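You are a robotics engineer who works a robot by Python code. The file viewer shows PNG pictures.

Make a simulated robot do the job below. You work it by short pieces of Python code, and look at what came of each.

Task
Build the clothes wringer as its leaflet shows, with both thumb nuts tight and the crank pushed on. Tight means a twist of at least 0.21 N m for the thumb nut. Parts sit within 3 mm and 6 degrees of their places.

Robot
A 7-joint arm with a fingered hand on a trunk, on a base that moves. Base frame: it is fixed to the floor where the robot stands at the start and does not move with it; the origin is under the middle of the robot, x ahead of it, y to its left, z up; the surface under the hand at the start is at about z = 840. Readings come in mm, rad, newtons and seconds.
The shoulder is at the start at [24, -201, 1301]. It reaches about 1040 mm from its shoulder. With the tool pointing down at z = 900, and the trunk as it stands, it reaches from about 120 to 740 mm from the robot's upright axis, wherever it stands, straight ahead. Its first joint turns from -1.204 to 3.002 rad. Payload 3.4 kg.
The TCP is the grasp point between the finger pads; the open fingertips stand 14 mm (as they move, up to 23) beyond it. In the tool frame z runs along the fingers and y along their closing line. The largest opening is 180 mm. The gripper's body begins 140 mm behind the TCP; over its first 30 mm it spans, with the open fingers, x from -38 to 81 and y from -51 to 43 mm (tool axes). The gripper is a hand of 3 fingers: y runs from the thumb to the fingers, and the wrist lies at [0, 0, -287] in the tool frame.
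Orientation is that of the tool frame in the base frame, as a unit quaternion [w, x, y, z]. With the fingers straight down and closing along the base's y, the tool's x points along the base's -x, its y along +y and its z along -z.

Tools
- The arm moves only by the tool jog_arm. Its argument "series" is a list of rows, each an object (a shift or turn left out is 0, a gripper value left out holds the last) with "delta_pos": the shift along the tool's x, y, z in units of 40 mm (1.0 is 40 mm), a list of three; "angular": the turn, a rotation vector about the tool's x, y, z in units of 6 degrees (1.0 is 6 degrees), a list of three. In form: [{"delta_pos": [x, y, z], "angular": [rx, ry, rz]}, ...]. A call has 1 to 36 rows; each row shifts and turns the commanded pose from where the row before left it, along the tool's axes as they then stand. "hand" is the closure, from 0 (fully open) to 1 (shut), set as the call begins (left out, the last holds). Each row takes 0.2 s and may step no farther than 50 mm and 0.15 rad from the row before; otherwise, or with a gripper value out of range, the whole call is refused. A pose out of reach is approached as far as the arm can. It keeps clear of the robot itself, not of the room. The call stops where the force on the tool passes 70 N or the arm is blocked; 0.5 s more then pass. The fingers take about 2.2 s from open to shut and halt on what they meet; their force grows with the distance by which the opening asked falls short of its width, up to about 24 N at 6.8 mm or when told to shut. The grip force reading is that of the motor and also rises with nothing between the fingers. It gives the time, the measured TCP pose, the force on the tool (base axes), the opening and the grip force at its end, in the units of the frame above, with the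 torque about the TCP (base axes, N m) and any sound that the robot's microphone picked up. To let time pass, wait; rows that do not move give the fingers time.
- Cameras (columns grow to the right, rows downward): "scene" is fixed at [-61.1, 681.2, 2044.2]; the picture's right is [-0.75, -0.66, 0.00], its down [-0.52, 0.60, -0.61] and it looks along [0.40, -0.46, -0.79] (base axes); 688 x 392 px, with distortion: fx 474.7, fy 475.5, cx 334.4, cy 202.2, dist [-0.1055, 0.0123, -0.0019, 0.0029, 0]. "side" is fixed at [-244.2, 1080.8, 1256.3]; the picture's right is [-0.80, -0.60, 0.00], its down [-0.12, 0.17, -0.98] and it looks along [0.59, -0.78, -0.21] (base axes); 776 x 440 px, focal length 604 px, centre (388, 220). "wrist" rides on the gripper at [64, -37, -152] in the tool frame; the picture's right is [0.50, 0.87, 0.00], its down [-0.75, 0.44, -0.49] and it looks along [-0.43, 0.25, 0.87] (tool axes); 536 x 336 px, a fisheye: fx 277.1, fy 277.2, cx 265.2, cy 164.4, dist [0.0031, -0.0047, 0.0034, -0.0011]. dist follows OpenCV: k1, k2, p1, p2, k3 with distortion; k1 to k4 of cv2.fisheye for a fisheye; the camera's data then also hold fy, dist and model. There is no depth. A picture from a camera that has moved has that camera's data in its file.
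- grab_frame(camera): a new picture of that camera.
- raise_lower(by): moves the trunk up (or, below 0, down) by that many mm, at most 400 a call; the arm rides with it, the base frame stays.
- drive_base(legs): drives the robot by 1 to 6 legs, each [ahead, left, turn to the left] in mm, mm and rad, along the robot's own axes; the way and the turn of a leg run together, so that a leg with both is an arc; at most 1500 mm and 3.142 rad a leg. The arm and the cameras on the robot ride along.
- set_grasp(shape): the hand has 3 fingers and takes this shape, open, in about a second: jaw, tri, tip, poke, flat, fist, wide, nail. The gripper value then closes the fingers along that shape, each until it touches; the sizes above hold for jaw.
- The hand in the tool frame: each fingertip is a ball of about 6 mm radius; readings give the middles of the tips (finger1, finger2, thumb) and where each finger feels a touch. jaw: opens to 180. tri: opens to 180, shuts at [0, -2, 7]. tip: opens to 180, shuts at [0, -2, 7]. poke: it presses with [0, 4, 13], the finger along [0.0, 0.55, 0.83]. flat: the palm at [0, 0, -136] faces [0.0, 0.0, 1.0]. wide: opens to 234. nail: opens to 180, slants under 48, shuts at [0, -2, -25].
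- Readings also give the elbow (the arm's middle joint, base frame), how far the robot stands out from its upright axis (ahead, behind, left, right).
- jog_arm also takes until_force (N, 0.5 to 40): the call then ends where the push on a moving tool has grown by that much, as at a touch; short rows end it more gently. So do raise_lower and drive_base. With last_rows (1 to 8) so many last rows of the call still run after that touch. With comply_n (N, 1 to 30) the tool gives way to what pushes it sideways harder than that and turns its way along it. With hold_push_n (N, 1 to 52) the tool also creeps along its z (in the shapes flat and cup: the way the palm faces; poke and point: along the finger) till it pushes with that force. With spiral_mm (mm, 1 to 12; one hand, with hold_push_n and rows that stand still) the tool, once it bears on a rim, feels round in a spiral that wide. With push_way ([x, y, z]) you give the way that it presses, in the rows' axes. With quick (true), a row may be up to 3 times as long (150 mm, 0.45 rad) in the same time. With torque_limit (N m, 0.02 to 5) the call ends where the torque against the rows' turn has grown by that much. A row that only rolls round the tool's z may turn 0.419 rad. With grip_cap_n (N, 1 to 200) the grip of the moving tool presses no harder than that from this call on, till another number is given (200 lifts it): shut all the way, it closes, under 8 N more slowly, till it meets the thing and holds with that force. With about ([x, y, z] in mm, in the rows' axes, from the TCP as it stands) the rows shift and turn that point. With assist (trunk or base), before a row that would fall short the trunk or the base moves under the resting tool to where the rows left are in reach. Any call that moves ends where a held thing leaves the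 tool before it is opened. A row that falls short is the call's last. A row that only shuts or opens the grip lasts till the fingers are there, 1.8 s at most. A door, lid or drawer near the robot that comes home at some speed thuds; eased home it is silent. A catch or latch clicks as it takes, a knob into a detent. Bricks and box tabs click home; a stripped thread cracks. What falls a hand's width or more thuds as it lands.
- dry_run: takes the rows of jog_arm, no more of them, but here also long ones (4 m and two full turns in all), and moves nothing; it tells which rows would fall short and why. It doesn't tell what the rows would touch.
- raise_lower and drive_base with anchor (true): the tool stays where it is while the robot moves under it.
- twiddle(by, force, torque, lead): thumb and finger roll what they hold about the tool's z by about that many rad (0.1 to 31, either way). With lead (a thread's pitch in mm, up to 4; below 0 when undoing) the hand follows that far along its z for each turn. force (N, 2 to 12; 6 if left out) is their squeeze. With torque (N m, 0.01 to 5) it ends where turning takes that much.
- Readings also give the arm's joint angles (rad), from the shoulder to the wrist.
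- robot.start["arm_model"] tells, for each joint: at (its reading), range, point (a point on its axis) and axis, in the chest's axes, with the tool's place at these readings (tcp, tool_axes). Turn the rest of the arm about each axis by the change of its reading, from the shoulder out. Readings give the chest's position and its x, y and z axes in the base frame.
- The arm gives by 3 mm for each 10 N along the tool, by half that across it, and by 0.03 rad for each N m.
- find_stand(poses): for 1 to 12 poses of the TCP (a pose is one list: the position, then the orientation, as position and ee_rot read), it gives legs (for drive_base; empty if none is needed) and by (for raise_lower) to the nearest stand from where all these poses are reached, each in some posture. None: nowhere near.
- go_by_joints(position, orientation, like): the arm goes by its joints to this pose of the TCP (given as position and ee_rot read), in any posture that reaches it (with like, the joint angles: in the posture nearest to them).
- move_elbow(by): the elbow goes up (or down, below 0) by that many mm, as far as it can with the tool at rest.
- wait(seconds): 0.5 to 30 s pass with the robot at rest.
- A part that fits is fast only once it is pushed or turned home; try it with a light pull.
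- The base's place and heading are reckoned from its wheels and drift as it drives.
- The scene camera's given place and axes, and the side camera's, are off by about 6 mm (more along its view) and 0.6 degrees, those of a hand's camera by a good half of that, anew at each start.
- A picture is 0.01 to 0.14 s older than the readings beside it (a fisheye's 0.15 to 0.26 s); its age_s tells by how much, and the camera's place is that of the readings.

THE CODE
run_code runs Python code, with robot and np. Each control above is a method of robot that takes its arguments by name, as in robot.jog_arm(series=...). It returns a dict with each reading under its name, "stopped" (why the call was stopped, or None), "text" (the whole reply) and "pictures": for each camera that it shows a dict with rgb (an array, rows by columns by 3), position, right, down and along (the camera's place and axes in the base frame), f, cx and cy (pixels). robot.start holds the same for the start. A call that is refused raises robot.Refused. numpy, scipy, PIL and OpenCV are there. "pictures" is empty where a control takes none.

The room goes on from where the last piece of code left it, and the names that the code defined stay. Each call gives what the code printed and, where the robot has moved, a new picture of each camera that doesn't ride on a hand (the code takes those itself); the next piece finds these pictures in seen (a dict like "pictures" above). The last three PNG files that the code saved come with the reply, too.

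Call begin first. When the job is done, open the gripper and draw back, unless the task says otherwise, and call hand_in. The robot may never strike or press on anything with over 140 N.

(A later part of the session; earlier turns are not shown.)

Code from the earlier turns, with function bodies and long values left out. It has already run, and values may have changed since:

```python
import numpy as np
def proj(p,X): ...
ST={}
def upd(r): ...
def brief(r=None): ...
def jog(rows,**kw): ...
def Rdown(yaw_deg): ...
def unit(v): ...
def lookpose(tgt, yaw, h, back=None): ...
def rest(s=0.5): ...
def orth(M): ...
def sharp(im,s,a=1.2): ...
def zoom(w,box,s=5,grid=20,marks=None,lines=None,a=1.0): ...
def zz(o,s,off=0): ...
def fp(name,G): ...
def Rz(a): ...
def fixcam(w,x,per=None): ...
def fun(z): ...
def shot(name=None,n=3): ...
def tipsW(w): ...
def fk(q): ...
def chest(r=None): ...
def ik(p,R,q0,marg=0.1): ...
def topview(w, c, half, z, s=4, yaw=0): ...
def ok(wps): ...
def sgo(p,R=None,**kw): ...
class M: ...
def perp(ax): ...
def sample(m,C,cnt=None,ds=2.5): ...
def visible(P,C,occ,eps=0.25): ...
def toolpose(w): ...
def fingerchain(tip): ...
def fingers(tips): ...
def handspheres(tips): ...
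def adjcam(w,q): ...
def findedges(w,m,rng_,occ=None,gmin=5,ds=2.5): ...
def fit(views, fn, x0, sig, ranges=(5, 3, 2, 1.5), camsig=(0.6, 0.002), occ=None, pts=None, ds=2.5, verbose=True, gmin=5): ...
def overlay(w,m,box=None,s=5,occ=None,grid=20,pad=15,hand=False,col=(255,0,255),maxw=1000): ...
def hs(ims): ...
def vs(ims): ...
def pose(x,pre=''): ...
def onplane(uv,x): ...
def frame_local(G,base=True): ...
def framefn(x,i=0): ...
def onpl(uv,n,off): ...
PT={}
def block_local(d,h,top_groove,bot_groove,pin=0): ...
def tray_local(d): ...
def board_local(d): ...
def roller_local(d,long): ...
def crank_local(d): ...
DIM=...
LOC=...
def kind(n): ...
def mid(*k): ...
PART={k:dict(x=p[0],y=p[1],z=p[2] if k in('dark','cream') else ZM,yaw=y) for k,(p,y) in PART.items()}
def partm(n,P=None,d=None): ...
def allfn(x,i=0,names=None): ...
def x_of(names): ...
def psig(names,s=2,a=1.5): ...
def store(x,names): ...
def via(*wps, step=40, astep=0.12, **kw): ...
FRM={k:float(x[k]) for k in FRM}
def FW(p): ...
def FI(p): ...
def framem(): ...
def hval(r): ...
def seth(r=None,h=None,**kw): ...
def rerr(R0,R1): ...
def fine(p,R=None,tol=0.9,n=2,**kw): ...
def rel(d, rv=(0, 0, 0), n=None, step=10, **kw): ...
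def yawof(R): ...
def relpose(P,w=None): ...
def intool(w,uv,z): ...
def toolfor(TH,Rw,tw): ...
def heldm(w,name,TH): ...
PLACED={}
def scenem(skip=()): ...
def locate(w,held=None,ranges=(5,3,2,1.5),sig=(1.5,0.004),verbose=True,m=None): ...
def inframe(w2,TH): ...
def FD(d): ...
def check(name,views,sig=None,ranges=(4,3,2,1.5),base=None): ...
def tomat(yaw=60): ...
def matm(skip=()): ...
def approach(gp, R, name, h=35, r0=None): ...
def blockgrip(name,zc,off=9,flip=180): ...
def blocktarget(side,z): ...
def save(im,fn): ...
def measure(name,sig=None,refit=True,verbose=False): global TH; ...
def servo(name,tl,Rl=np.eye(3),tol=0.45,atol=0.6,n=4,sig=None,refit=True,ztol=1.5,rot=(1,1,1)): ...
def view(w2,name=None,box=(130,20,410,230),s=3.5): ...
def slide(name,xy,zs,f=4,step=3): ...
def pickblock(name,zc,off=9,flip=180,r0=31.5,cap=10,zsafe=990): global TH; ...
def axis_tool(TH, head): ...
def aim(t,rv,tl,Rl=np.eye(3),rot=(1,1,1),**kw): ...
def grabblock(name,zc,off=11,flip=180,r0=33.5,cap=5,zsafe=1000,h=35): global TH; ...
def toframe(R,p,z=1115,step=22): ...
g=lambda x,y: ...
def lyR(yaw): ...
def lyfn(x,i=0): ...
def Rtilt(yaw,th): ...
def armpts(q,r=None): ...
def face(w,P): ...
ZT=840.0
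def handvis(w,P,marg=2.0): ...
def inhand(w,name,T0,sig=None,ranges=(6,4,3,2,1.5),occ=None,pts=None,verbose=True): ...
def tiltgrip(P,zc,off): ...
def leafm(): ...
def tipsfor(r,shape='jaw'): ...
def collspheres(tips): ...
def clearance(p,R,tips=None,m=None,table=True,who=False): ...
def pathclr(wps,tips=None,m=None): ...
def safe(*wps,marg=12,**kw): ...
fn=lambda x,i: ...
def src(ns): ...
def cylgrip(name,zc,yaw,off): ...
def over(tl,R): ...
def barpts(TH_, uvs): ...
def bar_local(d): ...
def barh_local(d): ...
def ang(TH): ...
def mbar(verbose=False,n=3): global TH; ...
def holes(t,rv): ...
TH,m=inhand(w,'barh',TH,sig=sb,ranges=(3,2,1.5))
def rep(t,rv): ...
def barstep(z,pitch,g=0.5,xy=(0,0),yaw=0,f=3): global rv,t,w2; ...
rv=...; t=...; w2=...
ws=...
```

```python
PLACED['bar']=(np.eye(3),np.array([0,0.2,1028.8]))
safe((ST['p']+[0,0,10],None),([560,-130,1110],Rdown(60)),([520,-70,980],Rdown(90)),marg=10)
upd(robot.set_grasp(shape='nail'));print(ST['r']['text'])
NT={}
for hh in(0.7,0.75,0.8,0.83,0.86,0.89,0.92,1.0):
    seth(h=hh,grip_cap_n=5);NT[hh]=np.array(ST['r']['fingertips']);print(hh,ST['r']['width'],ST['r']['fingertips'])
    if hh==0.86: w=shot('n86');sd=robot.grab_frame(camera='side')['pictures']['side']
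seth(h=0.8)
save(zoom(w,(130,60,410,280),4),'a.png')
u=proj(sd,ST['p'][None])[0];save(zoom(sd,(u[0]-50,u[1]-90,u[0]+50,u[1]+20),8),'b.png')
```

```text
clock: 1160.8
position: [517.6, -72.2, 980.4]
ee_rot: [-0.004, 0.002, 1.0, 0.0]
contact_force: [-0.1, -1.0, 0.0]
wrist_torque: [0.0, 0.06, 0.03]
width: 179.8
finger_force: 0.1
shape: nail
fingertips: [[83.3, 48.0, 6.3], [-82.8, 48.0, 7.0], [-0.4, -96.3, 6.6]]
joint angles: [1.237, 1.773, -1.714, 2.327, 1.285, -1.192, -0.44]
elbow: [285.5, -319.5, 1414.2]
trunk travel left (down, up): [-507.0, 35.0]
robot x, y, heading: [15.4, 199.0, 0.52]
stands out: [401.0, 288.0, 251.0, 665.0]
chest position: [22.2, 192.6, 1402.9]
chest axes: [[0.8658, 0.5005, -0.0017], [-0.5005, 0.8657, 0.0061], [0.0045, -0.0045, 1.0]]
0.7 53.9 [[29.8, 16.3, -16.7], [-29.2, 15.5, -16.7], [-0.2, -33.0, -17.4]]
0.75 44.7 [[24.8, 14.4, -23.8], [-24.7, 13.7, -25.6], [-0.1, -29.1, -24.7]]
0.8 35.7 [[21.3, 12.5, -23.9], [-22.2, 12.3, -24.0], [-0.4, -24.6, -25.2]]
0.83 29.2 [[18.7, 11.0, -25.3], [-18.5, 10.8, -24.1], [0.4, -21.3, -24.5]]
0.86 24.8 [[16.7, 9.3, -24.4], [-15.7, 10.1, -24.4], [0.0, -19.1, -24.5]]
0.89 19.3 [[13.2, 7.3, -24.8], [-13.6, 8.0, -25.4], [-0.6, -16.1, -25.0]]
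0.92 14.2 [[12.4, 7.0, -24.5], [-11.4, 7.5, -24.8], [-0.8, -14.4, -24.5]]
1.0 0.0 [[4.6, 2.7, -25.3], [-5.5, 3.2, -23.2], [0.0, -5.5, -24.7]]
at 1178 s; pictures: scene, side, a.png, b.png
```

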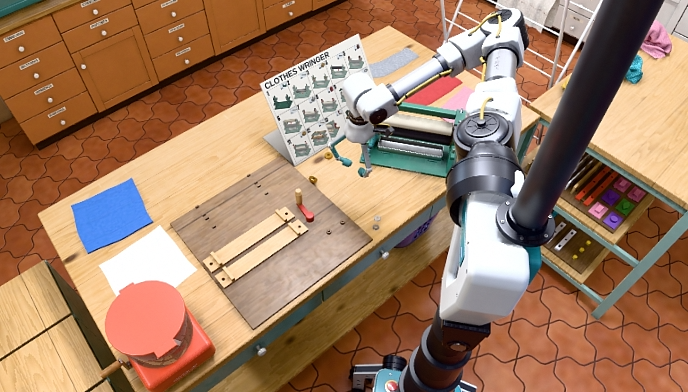

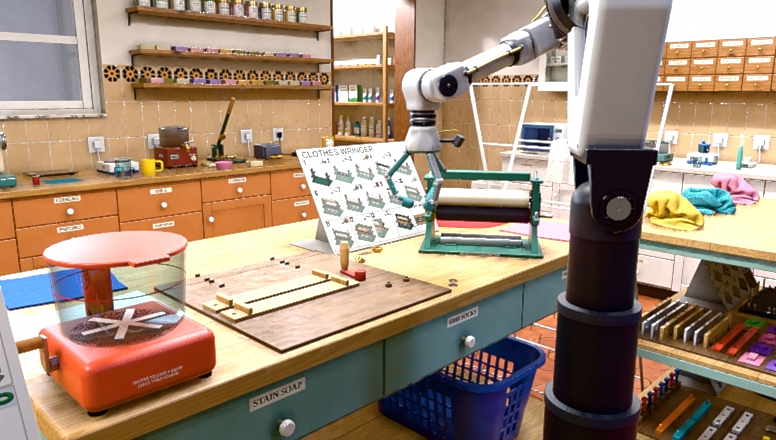

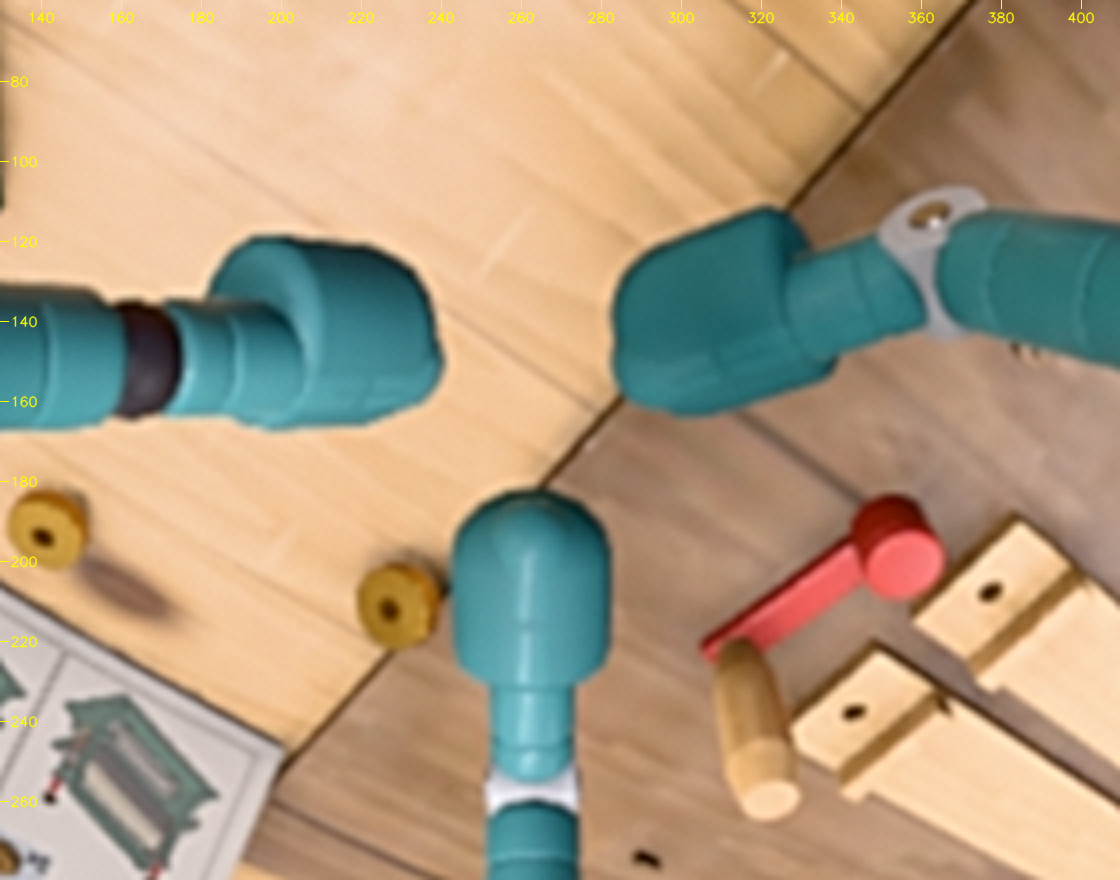

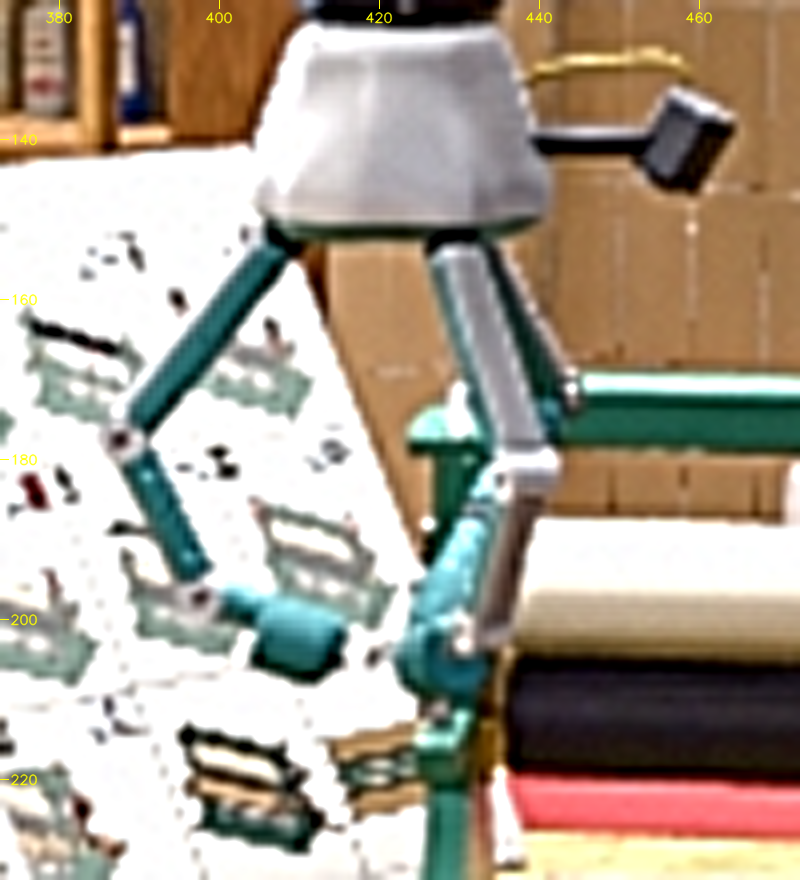

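```python
WA=np.array(PT['wa'][:2]);WB=np.array(PT['wb'][:2]);print(WA,WB)
for yaw in(120,82,0):
    print(yaw,[ok([([470,-70,900],Rdown(yaw)),([*W_,z],Rdown(yaw))]) for W_ in(WA,WB) for z in(870,822)])
seth(h=0.72)
via(([480,-60,910],Rdown(110)),([*WB,865],Rdown(120)),step=25);rest();brief();print(ST['r']['elbow'])
w=shot('W1');save(zoom(w,(170,40,400,230),6,marks=np.array([[*WA,841.8],[*WB,841.8]])),'a.png')
```

```text
[401.44 -25.46] [418.48 -54.94]
120 [True, True, True, True]
82 [True, True, True, True]
0 [True, True, True, True]
t=1181.6 p=[419.3, -54.9, 865.8] z=[ 0.  0. -1.] y=[-0.5   0.86 -0.  ] F=[0.6, 0.4, 1.0] T=[-0.01, 0.0, 0.01] w=50.1 ff=0.0 {'mean force': [-0.01, -0.68, -0.57]}
[320.0, -305.2, 1401.7]
at 1182 s; pictures: scene, side, a.png
```

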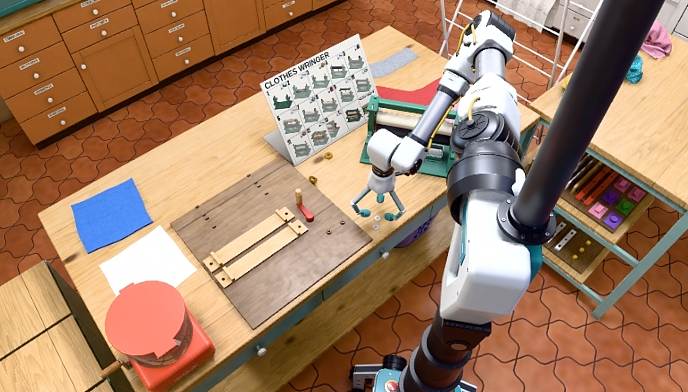

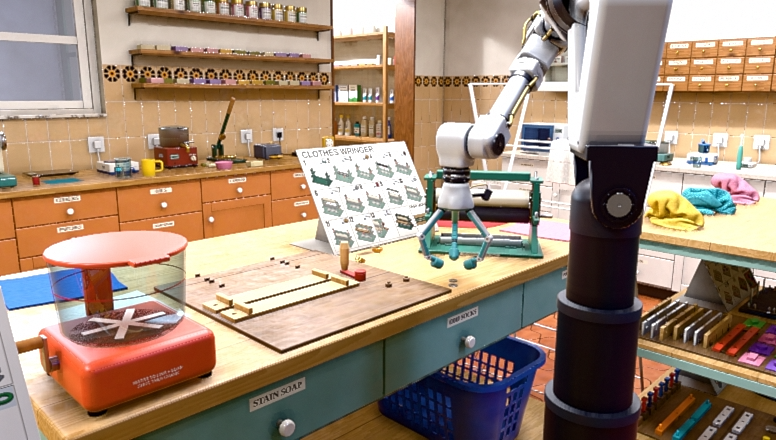

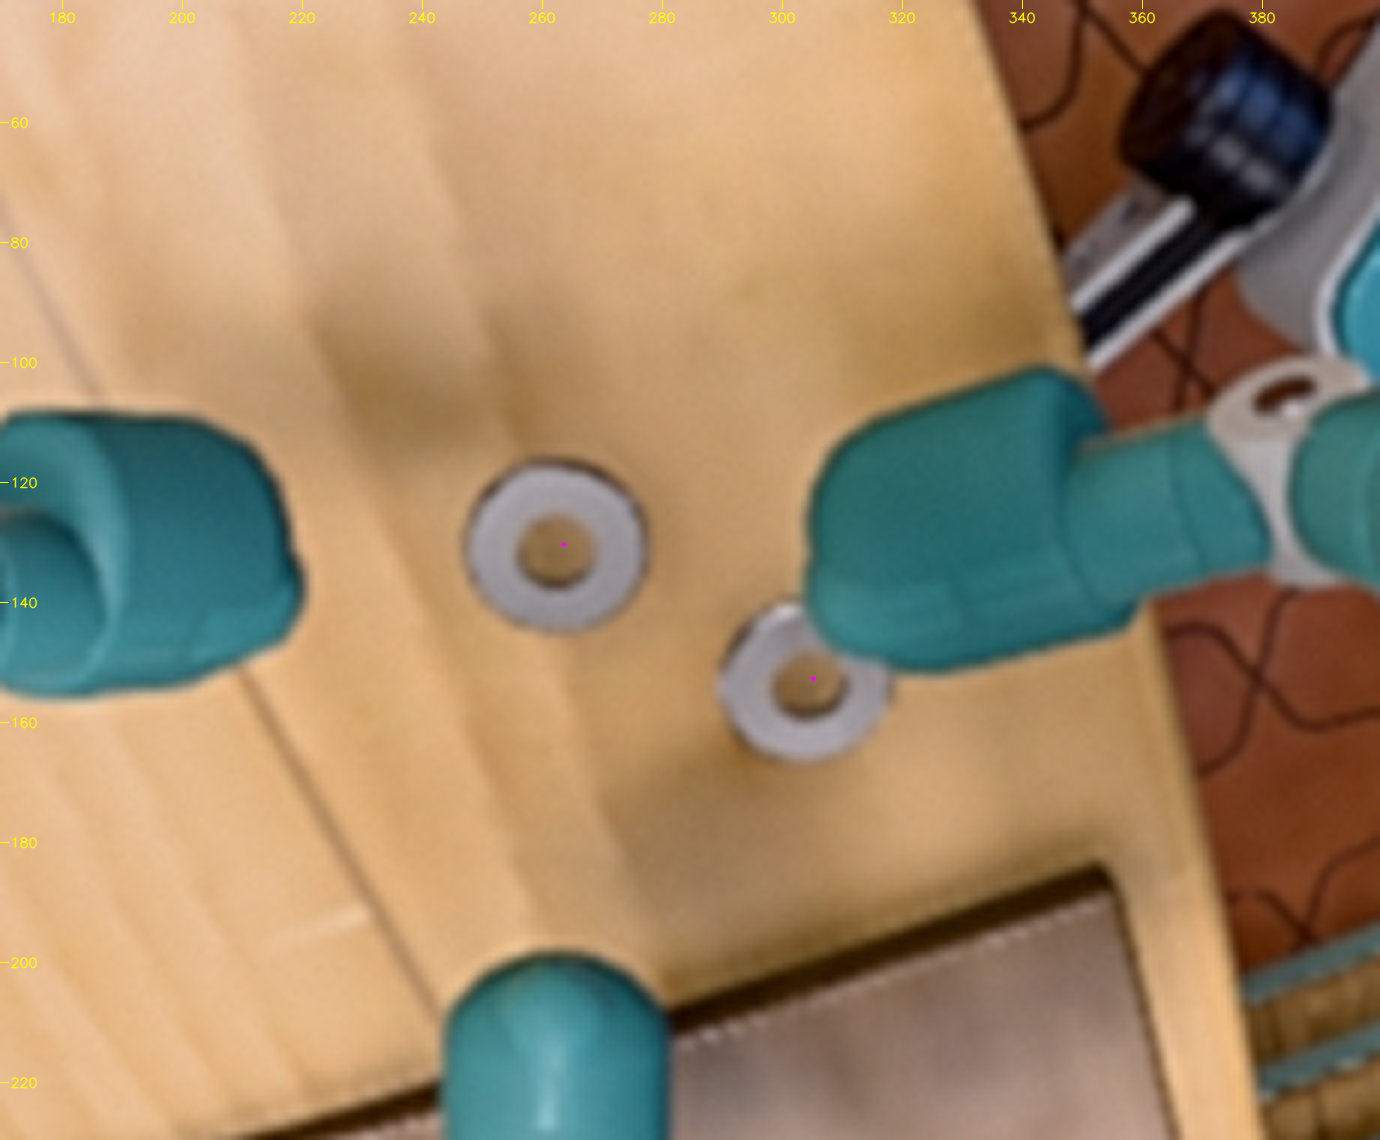

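```python
PART['washer1']=dict(x=WB[0],y=WB[1],z=ZT,yaw=0);PART['washer2']=dict(x=WA[0],y=WA[1],z=ZT,yaw=0)
x,_=fit([w],lambda x,i:LOC['washer'](dict(DIM,**x)).tf(*pose(x)),dict(PART['washer1'],wr=10,wi=4.3),dict(x=2,y=2,wr=1,wi=.5),camsig=None,ds=1,ranges=(3,2,1.5))
DIM['wr']=x['wr'];DIM['wi']=x['wi'];PART['washer1'].update(x=x['x'],y=x['y'])
seth(h=0.825);print(ST['r']['fingertips'])
R=Rdown(120);P=PART['washer1']
r=rel(np.array([P['x'],P['y'],833])-ST['p'],rerr(ST['R'],R),step=8,until_force=3);rest();brief()
w=shot('W2');T0=relpose(P,w);T1,m=inhand(w,'washer',T0,sig=dict(x=2,y=2,z=1),ranges=(3,2,1.5));print(T0[1],T1[1])
save(overlay(w,m,box=(190,80,340,220),s=7),'a.png')
```

```text
fit x=419.52(0.12) y=-54.07(0.10) wr=10.29(0.09) wi=4.45(0.14) | n=118 med=0.34
[[19.8, 10.9, -25.6], [-19.1, 11.1, -25.0], [-0.1, -21.8, -25.3]]
t=1186.5 p=[420.1, -53.8, 833.3] z=[ 0.  0. -1.] y=[-0.5   0.87 -0.  ] F=[-0.4, 0.3, 0.1] T=[0.01, -0.01, -0.03] w=31.9 ff=0.1 {'mean force': [-0.61, 0.1, -0.02]}
fit x=-0.93(0.35) y=1.13(0.22) z=0.17(0.81) | n=80 med=0.37
[ 0.02 -1.19 -6.72] [-0.91 -0.06 -6.56]
at 1187 s; pictures: scene, side, a.png
```

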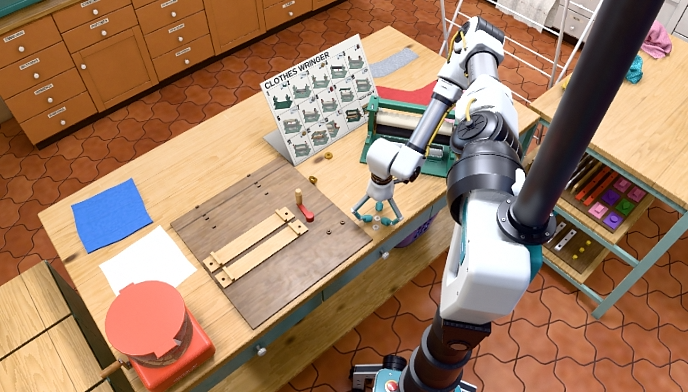

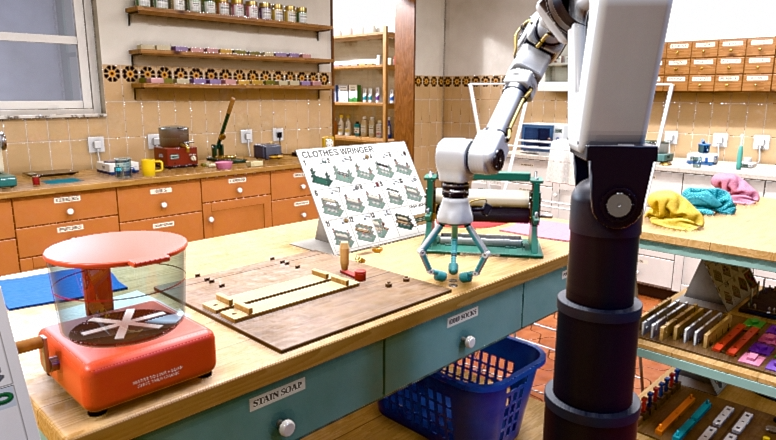

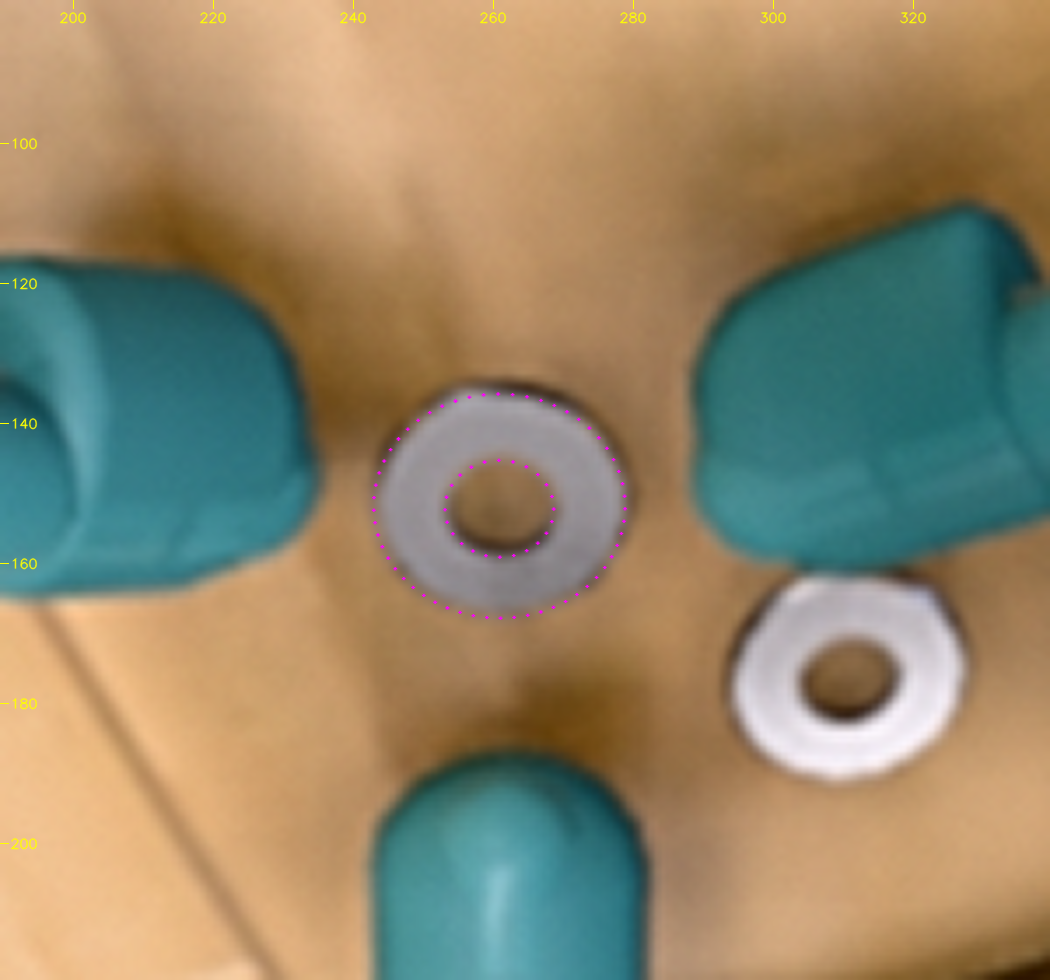

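```python
r=rel(ST['R']@[-0.9,0,0]+[0,0,-6],step=3,until_force=3);brief()
r=jog([{}]*8,hold_push_n=3);brief();print(r['text'].split('\n')[0],r['fingertips'],r.get('touch'))
```

```text
t=1188.4 p=[419.9, -53.4, 827.4] z=[ 0.  0. -1.] y=[-0.5   0.87 -0.  ] F=[-0.6, -0.3, -0.2] T=[0.0, 0.01, 0.0] w=31.9 ff=0.1 {"joints allow a turn about the tool's z of": [3.491, -2.443]}
t=1190.1 p=[421.0, -53.6, 822.1] z=[ 0.  0. -1.] y=[-0.5   0.87 -0.  ] F=[0.6, 0.3, 3.2] T=[-0.08, 0.01, -0.03] w=31.9 ff=0.1 {'mean force': [0.15, 0.08, 0.14], 'touch': [None, None, [1.1, -21.5, -18.4]], "joints allow a turn about the tool's z of": [3.491, -2.443]}
clock: 1190.1 [[19.8, 10.9, -25.6], [-19.1, 11.1, -25.0], [-0.1, -21.8, -25.3]] [None, None, [1.1, -21.5, -18.4]]
at 1190 s; pictures: scene, side
```

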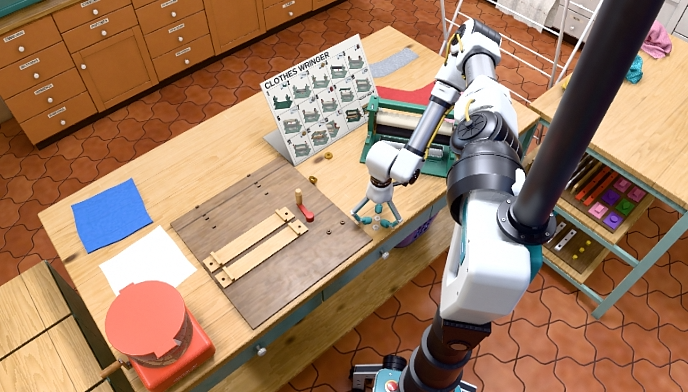

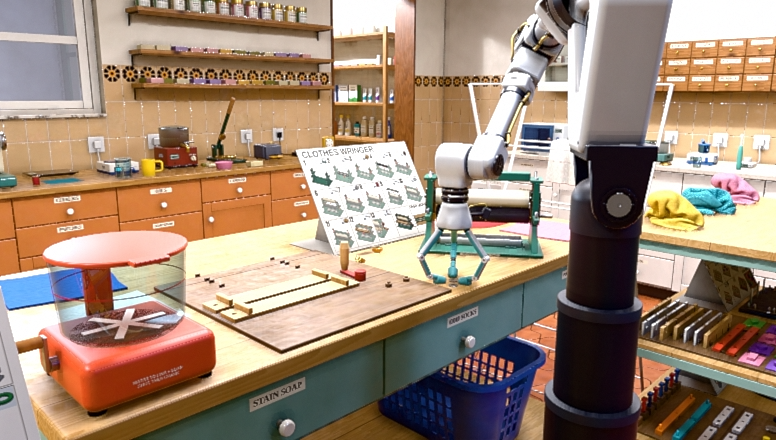

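```python
r=jog([{}]*6,hold_push_n=3);brief();print(r['fingertips'],r.get('touch'))
w=shot('W3');im0=zoom(w,(190,90,340,230),6)
r=jog([{}]*12,hand=1.0,grip_cap_n=5,hold_push_n=3);brief();print(r['fingertips'],r.get('touch'))
w=shot('W4');save(hs([im0,zoom(w,(190,90,340,230),6)]),'a.png')
```

```text
t=1191.5 p=[420.7, -53.0, 822.5] z=[ 0. -0. -1.] y=[-0.5   0.87 -0.  ] F=[0.6, -0.2, 3.8] T=[-0.05, -0.01, 0.03] w=30.8 ff=0.0 {'mean force': [0.42, -0.28, 3.41], 'touch': [None, None, [0.6, -20.8, -17.5]], "joints allow a turn about the tool's z of": [3.491, -2.443]}
[[19.8, 10.9, -25.6], [-19.1, 11.1, -25.0], [-0.4, -21.8, -24.2]] [None, None, [0.6, -20.8, -17.5]]
t=1195.4 p=[419.8, -52.7, 823.4] z=[ 0.  0. -1.] y=[-0.5   0.87  0.  ] F=[-0.9, 0.0, 3.2] T=[0.03, 0.01, 0.01] w=14.7 ff=4.8 {'mean force': [-0.37, -0.27, 2.67], 'touch': [[7.7, 7.2, -19.4], [-6.7, 6.9, -19.7], [1.2, -10.3, -19.2]], "joints allow a turn about the tool's z of": [3.491, -2.443]}
[[13.2, 6.8, -24.8], [-11.5, 5.9, -25.3], [0.3, -11.8, -25.2]] [[7.7, 7.2, -19.4], [-6.7, 6.9, -19.7], [1.2, -10.3, -19.2]]
at 1196 s; pictures: scene, side, a.png
```

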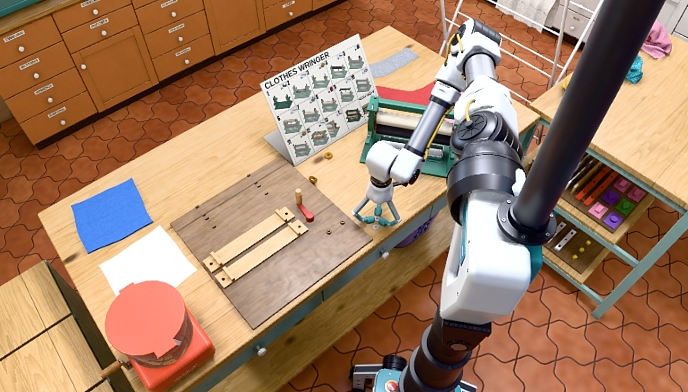

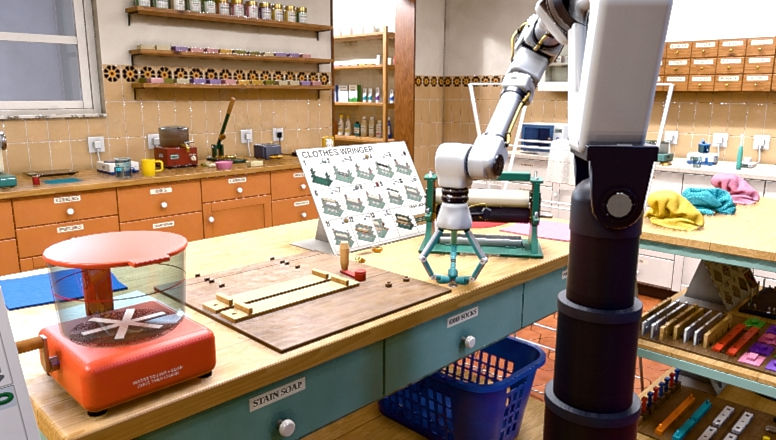

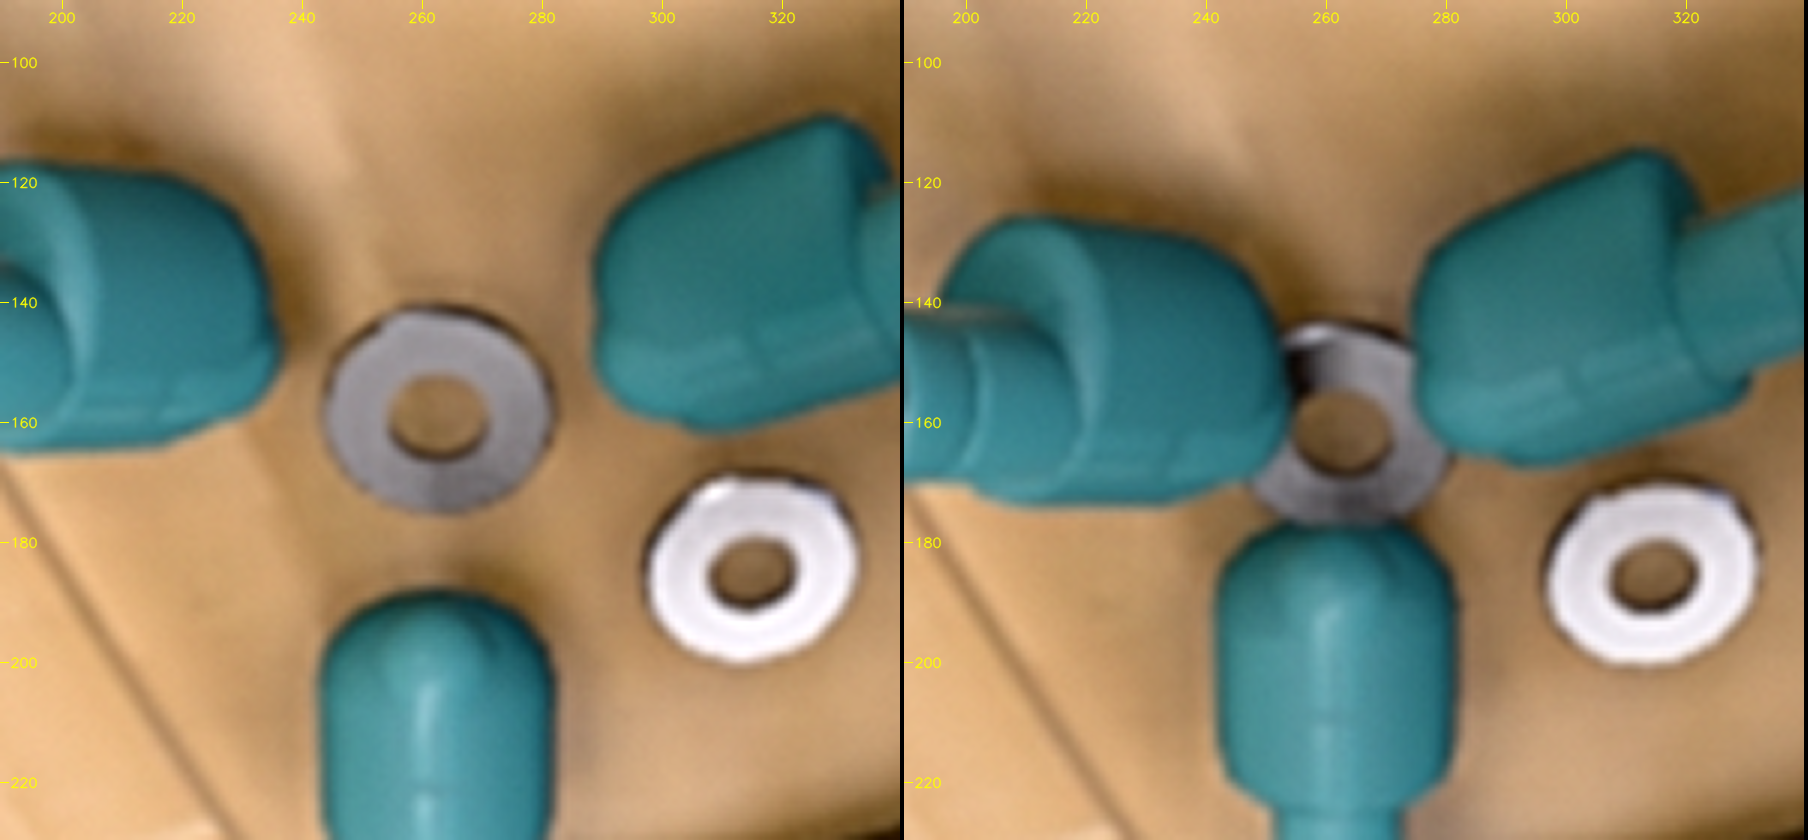

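```python
r=rel([0,0,8],step=8);rest(1);brief();print(ST['r']['fingertips'],ST['r'].get('touch'))
w=shot('W5');im0=zoom(w,(190,90,340,230),6)
rest(4);brief();w=shot('W6');save(hs([im0,zoom(w,(190,90,340,230),6)]),'a.png')
```

```text
t=1197.6 p=[420.7, -53.8, 829.5] z=[ 0.  0. -1.] y=[-0.5   0.87 -0.  ] F=[-0.7, -0.4, -0.4] T=[0.02, 0.01, 0.0] w=14.6 ff=5.5 {'mean force': [0.11, -0.06, -0.12], 'touch': [[8.2, 6.5, -18.8], [-6.9, 6.5, -19.6], [1.2, -10.1, -19.7]]}
[[13.2, 6.8, -24.8], [-11.5, 5.9, -25.3], [0.3, -11.8, -25.2]] [[8.2, 6.5, -18.8], [-6.9, 6.5, -19.6], [1.2, -10.1, -19.7]]
t=1202.1 p=[420.7, -53.8, 829.5] z=[ 0.  0. -1.] y=[-0.5   0.87 -0.  ] F=[0.1, 0.8, 0.8] T=[-0.01, 0.01, 0.0] w=14.9 ff=3.3 {'mean force': [0.0, -0.12, -0.08], 'touch': [[7.6, 7.1, -20.1], [-7.5, 6.1, -19.6], [1.0, -10.6, -19.2]]}
at 1203 s; pictures: scene, side, a.png
```

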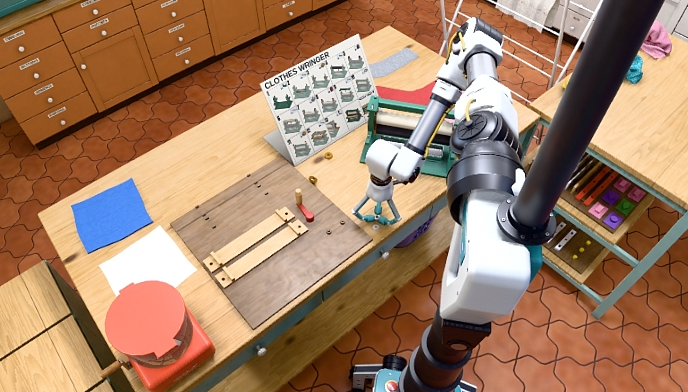

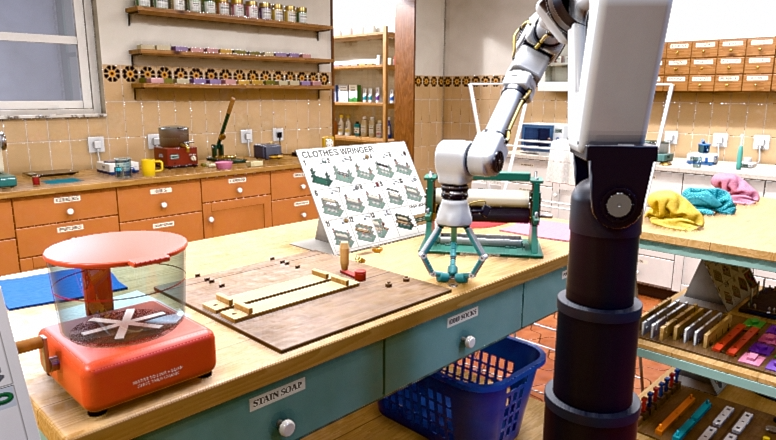

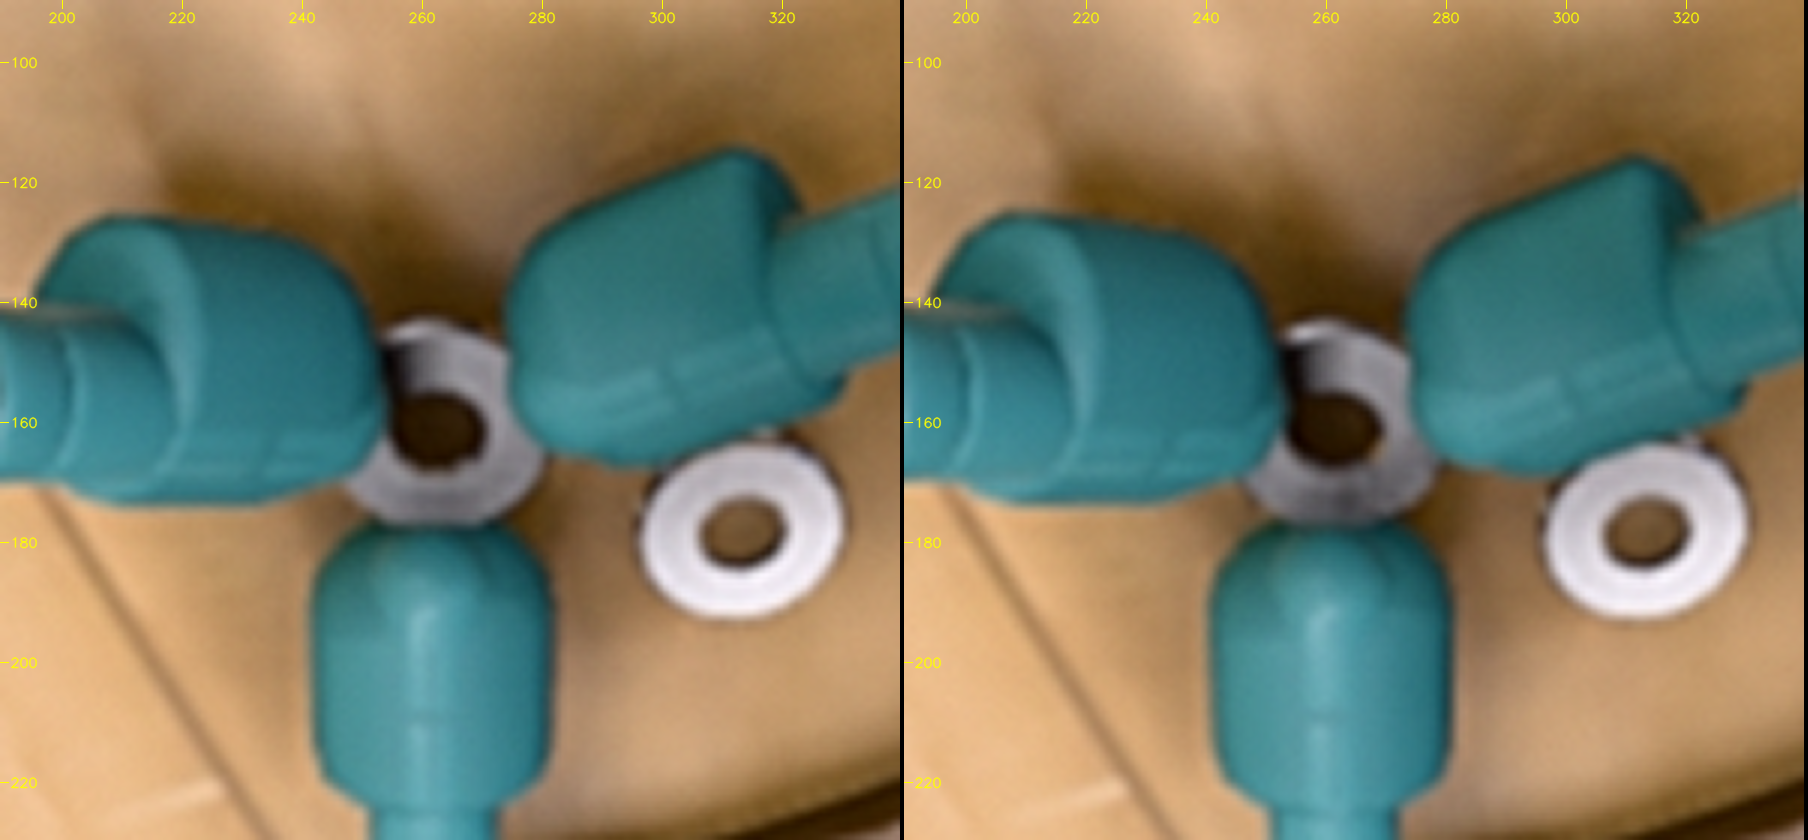

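```python
R=Rdown(137);sw=dict(x=.7,y=.7,z=.3,a=1.5,b=1.5)
TH,m=inhand(w,'washer',(R.T@Rz(FRM['fyaw']),np.array([0.3,0.3,-17.6])),sig=sw,ranges=(3,2,1.5));print(TH[1])
SL=np.array([-138.02,-24.63]);SR=-SL
via((ST['p']+[10,-5,30],None),([540,-110,950],Rdown(125)),([590,-170,1065],R),(over([*SL,1080],R),R),step=16,astep=0.05)
rest();brief();t,rv,w2=measure('washer',sig=sw,verbose=True);print(t,rv,TH[1])
save(view(w2,'washer',box=(170,60,370,240),s=6),'a.png')
```

```text
fit x=-0.70(0.21) y=-0.39(0.18) z=-0.05(0.29) a=-0.33(1.37) b=0.01(1.32) | n=34 med=0.34
[ -0.4   -0.09 -17.65]
t=1209.7 p=[620.4, -263.6, 1061.9] z=[ 0.  0. -1.] y=[-0.73  0.68  0.  ] F=[0.7, -0.5, 0.4] T=[-0.01, -0.02, 0.0] w=14.5 ff=3.1 {'mean force': [0.04, 0.0, 0.01], 'touch': [[8.0, 7.5, -18.8], [-7.3, 7.3, -19.2], [0.8, -11.4, -19.3]]}
fit x=0.24(0.21) y=0.07(0.18) z=-0.01(0.29) a=-0.46(1.36) b=-0.38(1.32) | n=32 med=0.37
fit  | n=638 med=0.29
[-138.83  -24.94 1076.6 ] [-0.8   0.15 -0.  ] [ -0.16  -0.02 -17.66]
at 1210 s; pictures: scene, side, a.png
```

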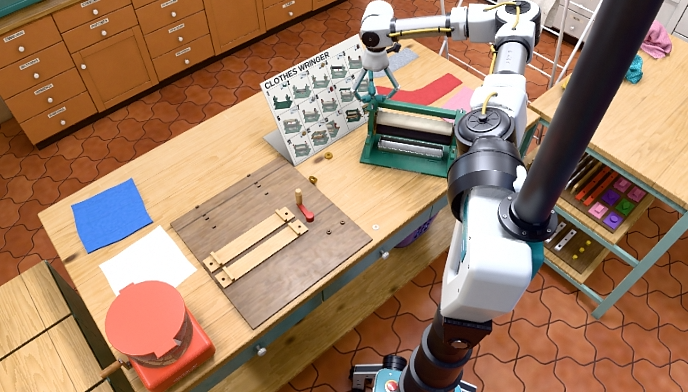

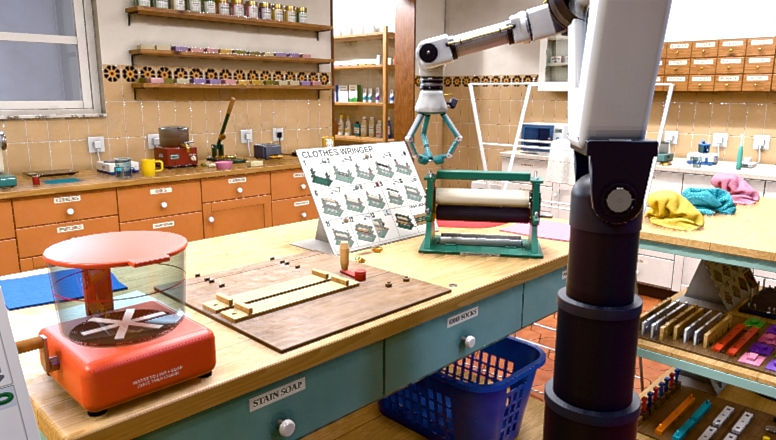

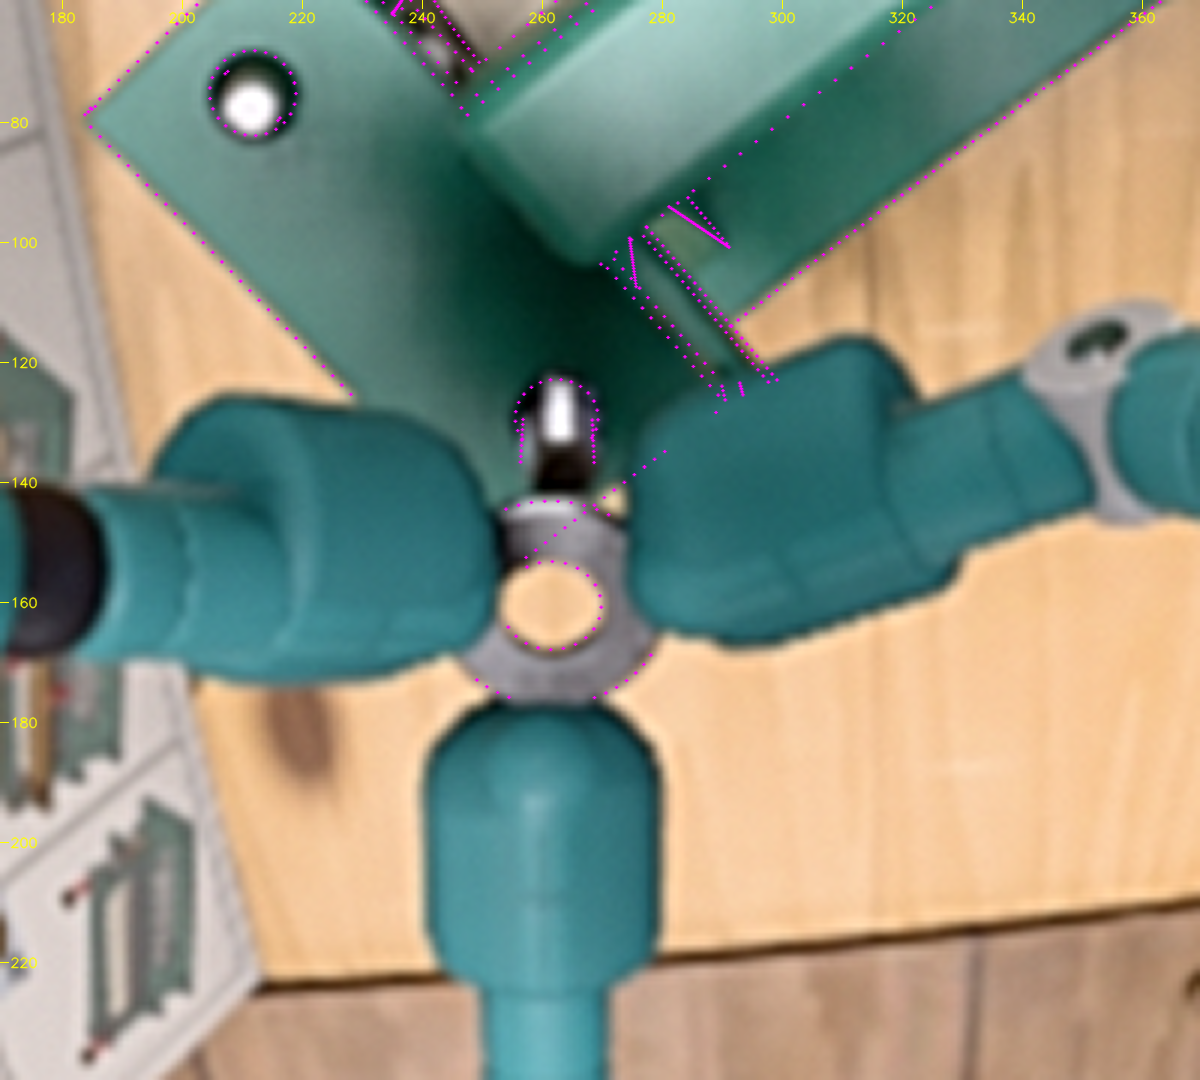

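```python
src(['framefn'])
ims=[]
for v,S in((ws[1],SR),(ws[3],SL),(ws[0],SL),(ws[2],SR)):
    u=proj(v,FW([*S,1046])[None])[0]
    mm=M().circ(FW([*S,1051.5]),(0,0,1),3.87).circ(FW([*S,1036]),(0,0,1),4.63)
    ims.append(overlay(v,mm,box=(u[0]-16,u[1]-20,u[0]+16,u[1]+20),s=14))
save(hs(ims),'a.png')
```

```text
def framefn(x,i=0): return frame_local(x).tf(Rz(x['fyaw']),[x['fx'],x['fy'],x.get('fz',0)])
at 1210 s; pictures: a.png
```

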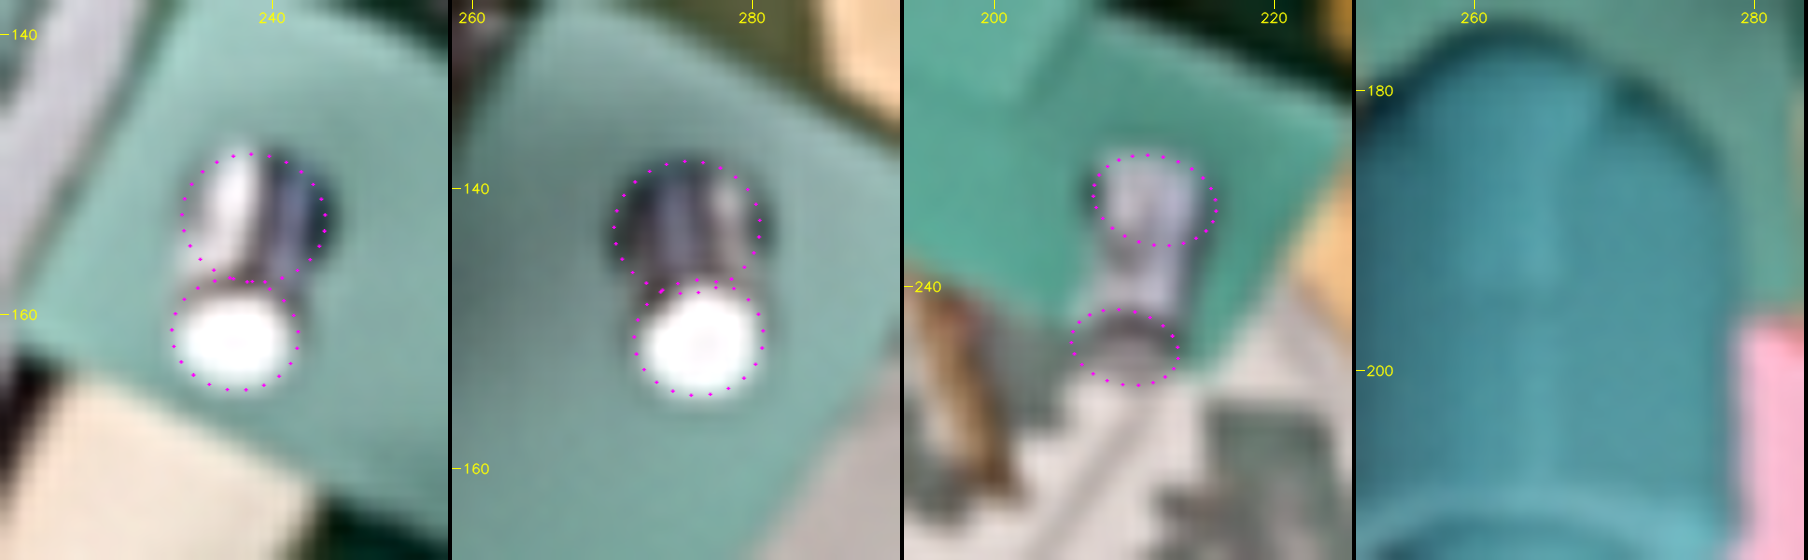

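```python
def pstep(name,xy,z,sig,g=0.6,f=3,step=2,zg=1):
    global t,rv,w2
    d=np.array([(xy[0]-t[0])*g,(xy[1]-t[1])*g,(z-t[2])*zg])
    r=rel(FD(d),step=step,until_force=f);s=r['stopped'];t,rv,w2=measure(name,sig=sig)
    print('err',t[:2]-xy,'z %.2f'%t[2],'kin z %.2f'%(FI(ST['p']+ST['R']@TH[1])[2]),'rv',rv,'TH',TH[1],'F',ST['r']['mean force'],'ff',ST['r']['finger_force'],'STOP' if s else '')
    return s
sw=dict(x=.5,y=.5,z=.15,a=.7,b=.7)
pstep('washer',SL,1061,sw,g=1,step=4)
for i in range(4):
    pstep('washer',SL,1055.5,sw)
    if np.abs(t[:2]-SL).max()<0.35: break
def studm(S): return M().circ(FW([*S,1051.8]),(0,0,1),3.6)
save(hs([overlay(w2,heldm(w2,'washer',TH)+studm(SL),box=(230,125,295,190),s=12),zoom(w2,(230,125,295,190),12)]),'a.png')
```

```text
err [-0.6   0.72] z 1060.56 kin z 1061.94 rv [-0.87  0.16 -0.04] TH [ -0.18   0.12 -17.67] F [-0.01, 0.48, -0.35] ff 4.6 
err [-0.09  0.14] z 1056.06 kin z 1057.43 rv [-0.92  0.24 -0.09] TH [  0.01  -0.09 -17.66] F [-0.02, -0.15, -0.31] ff 4.8
at 1214 s; pictures: scene, side, a.png
```

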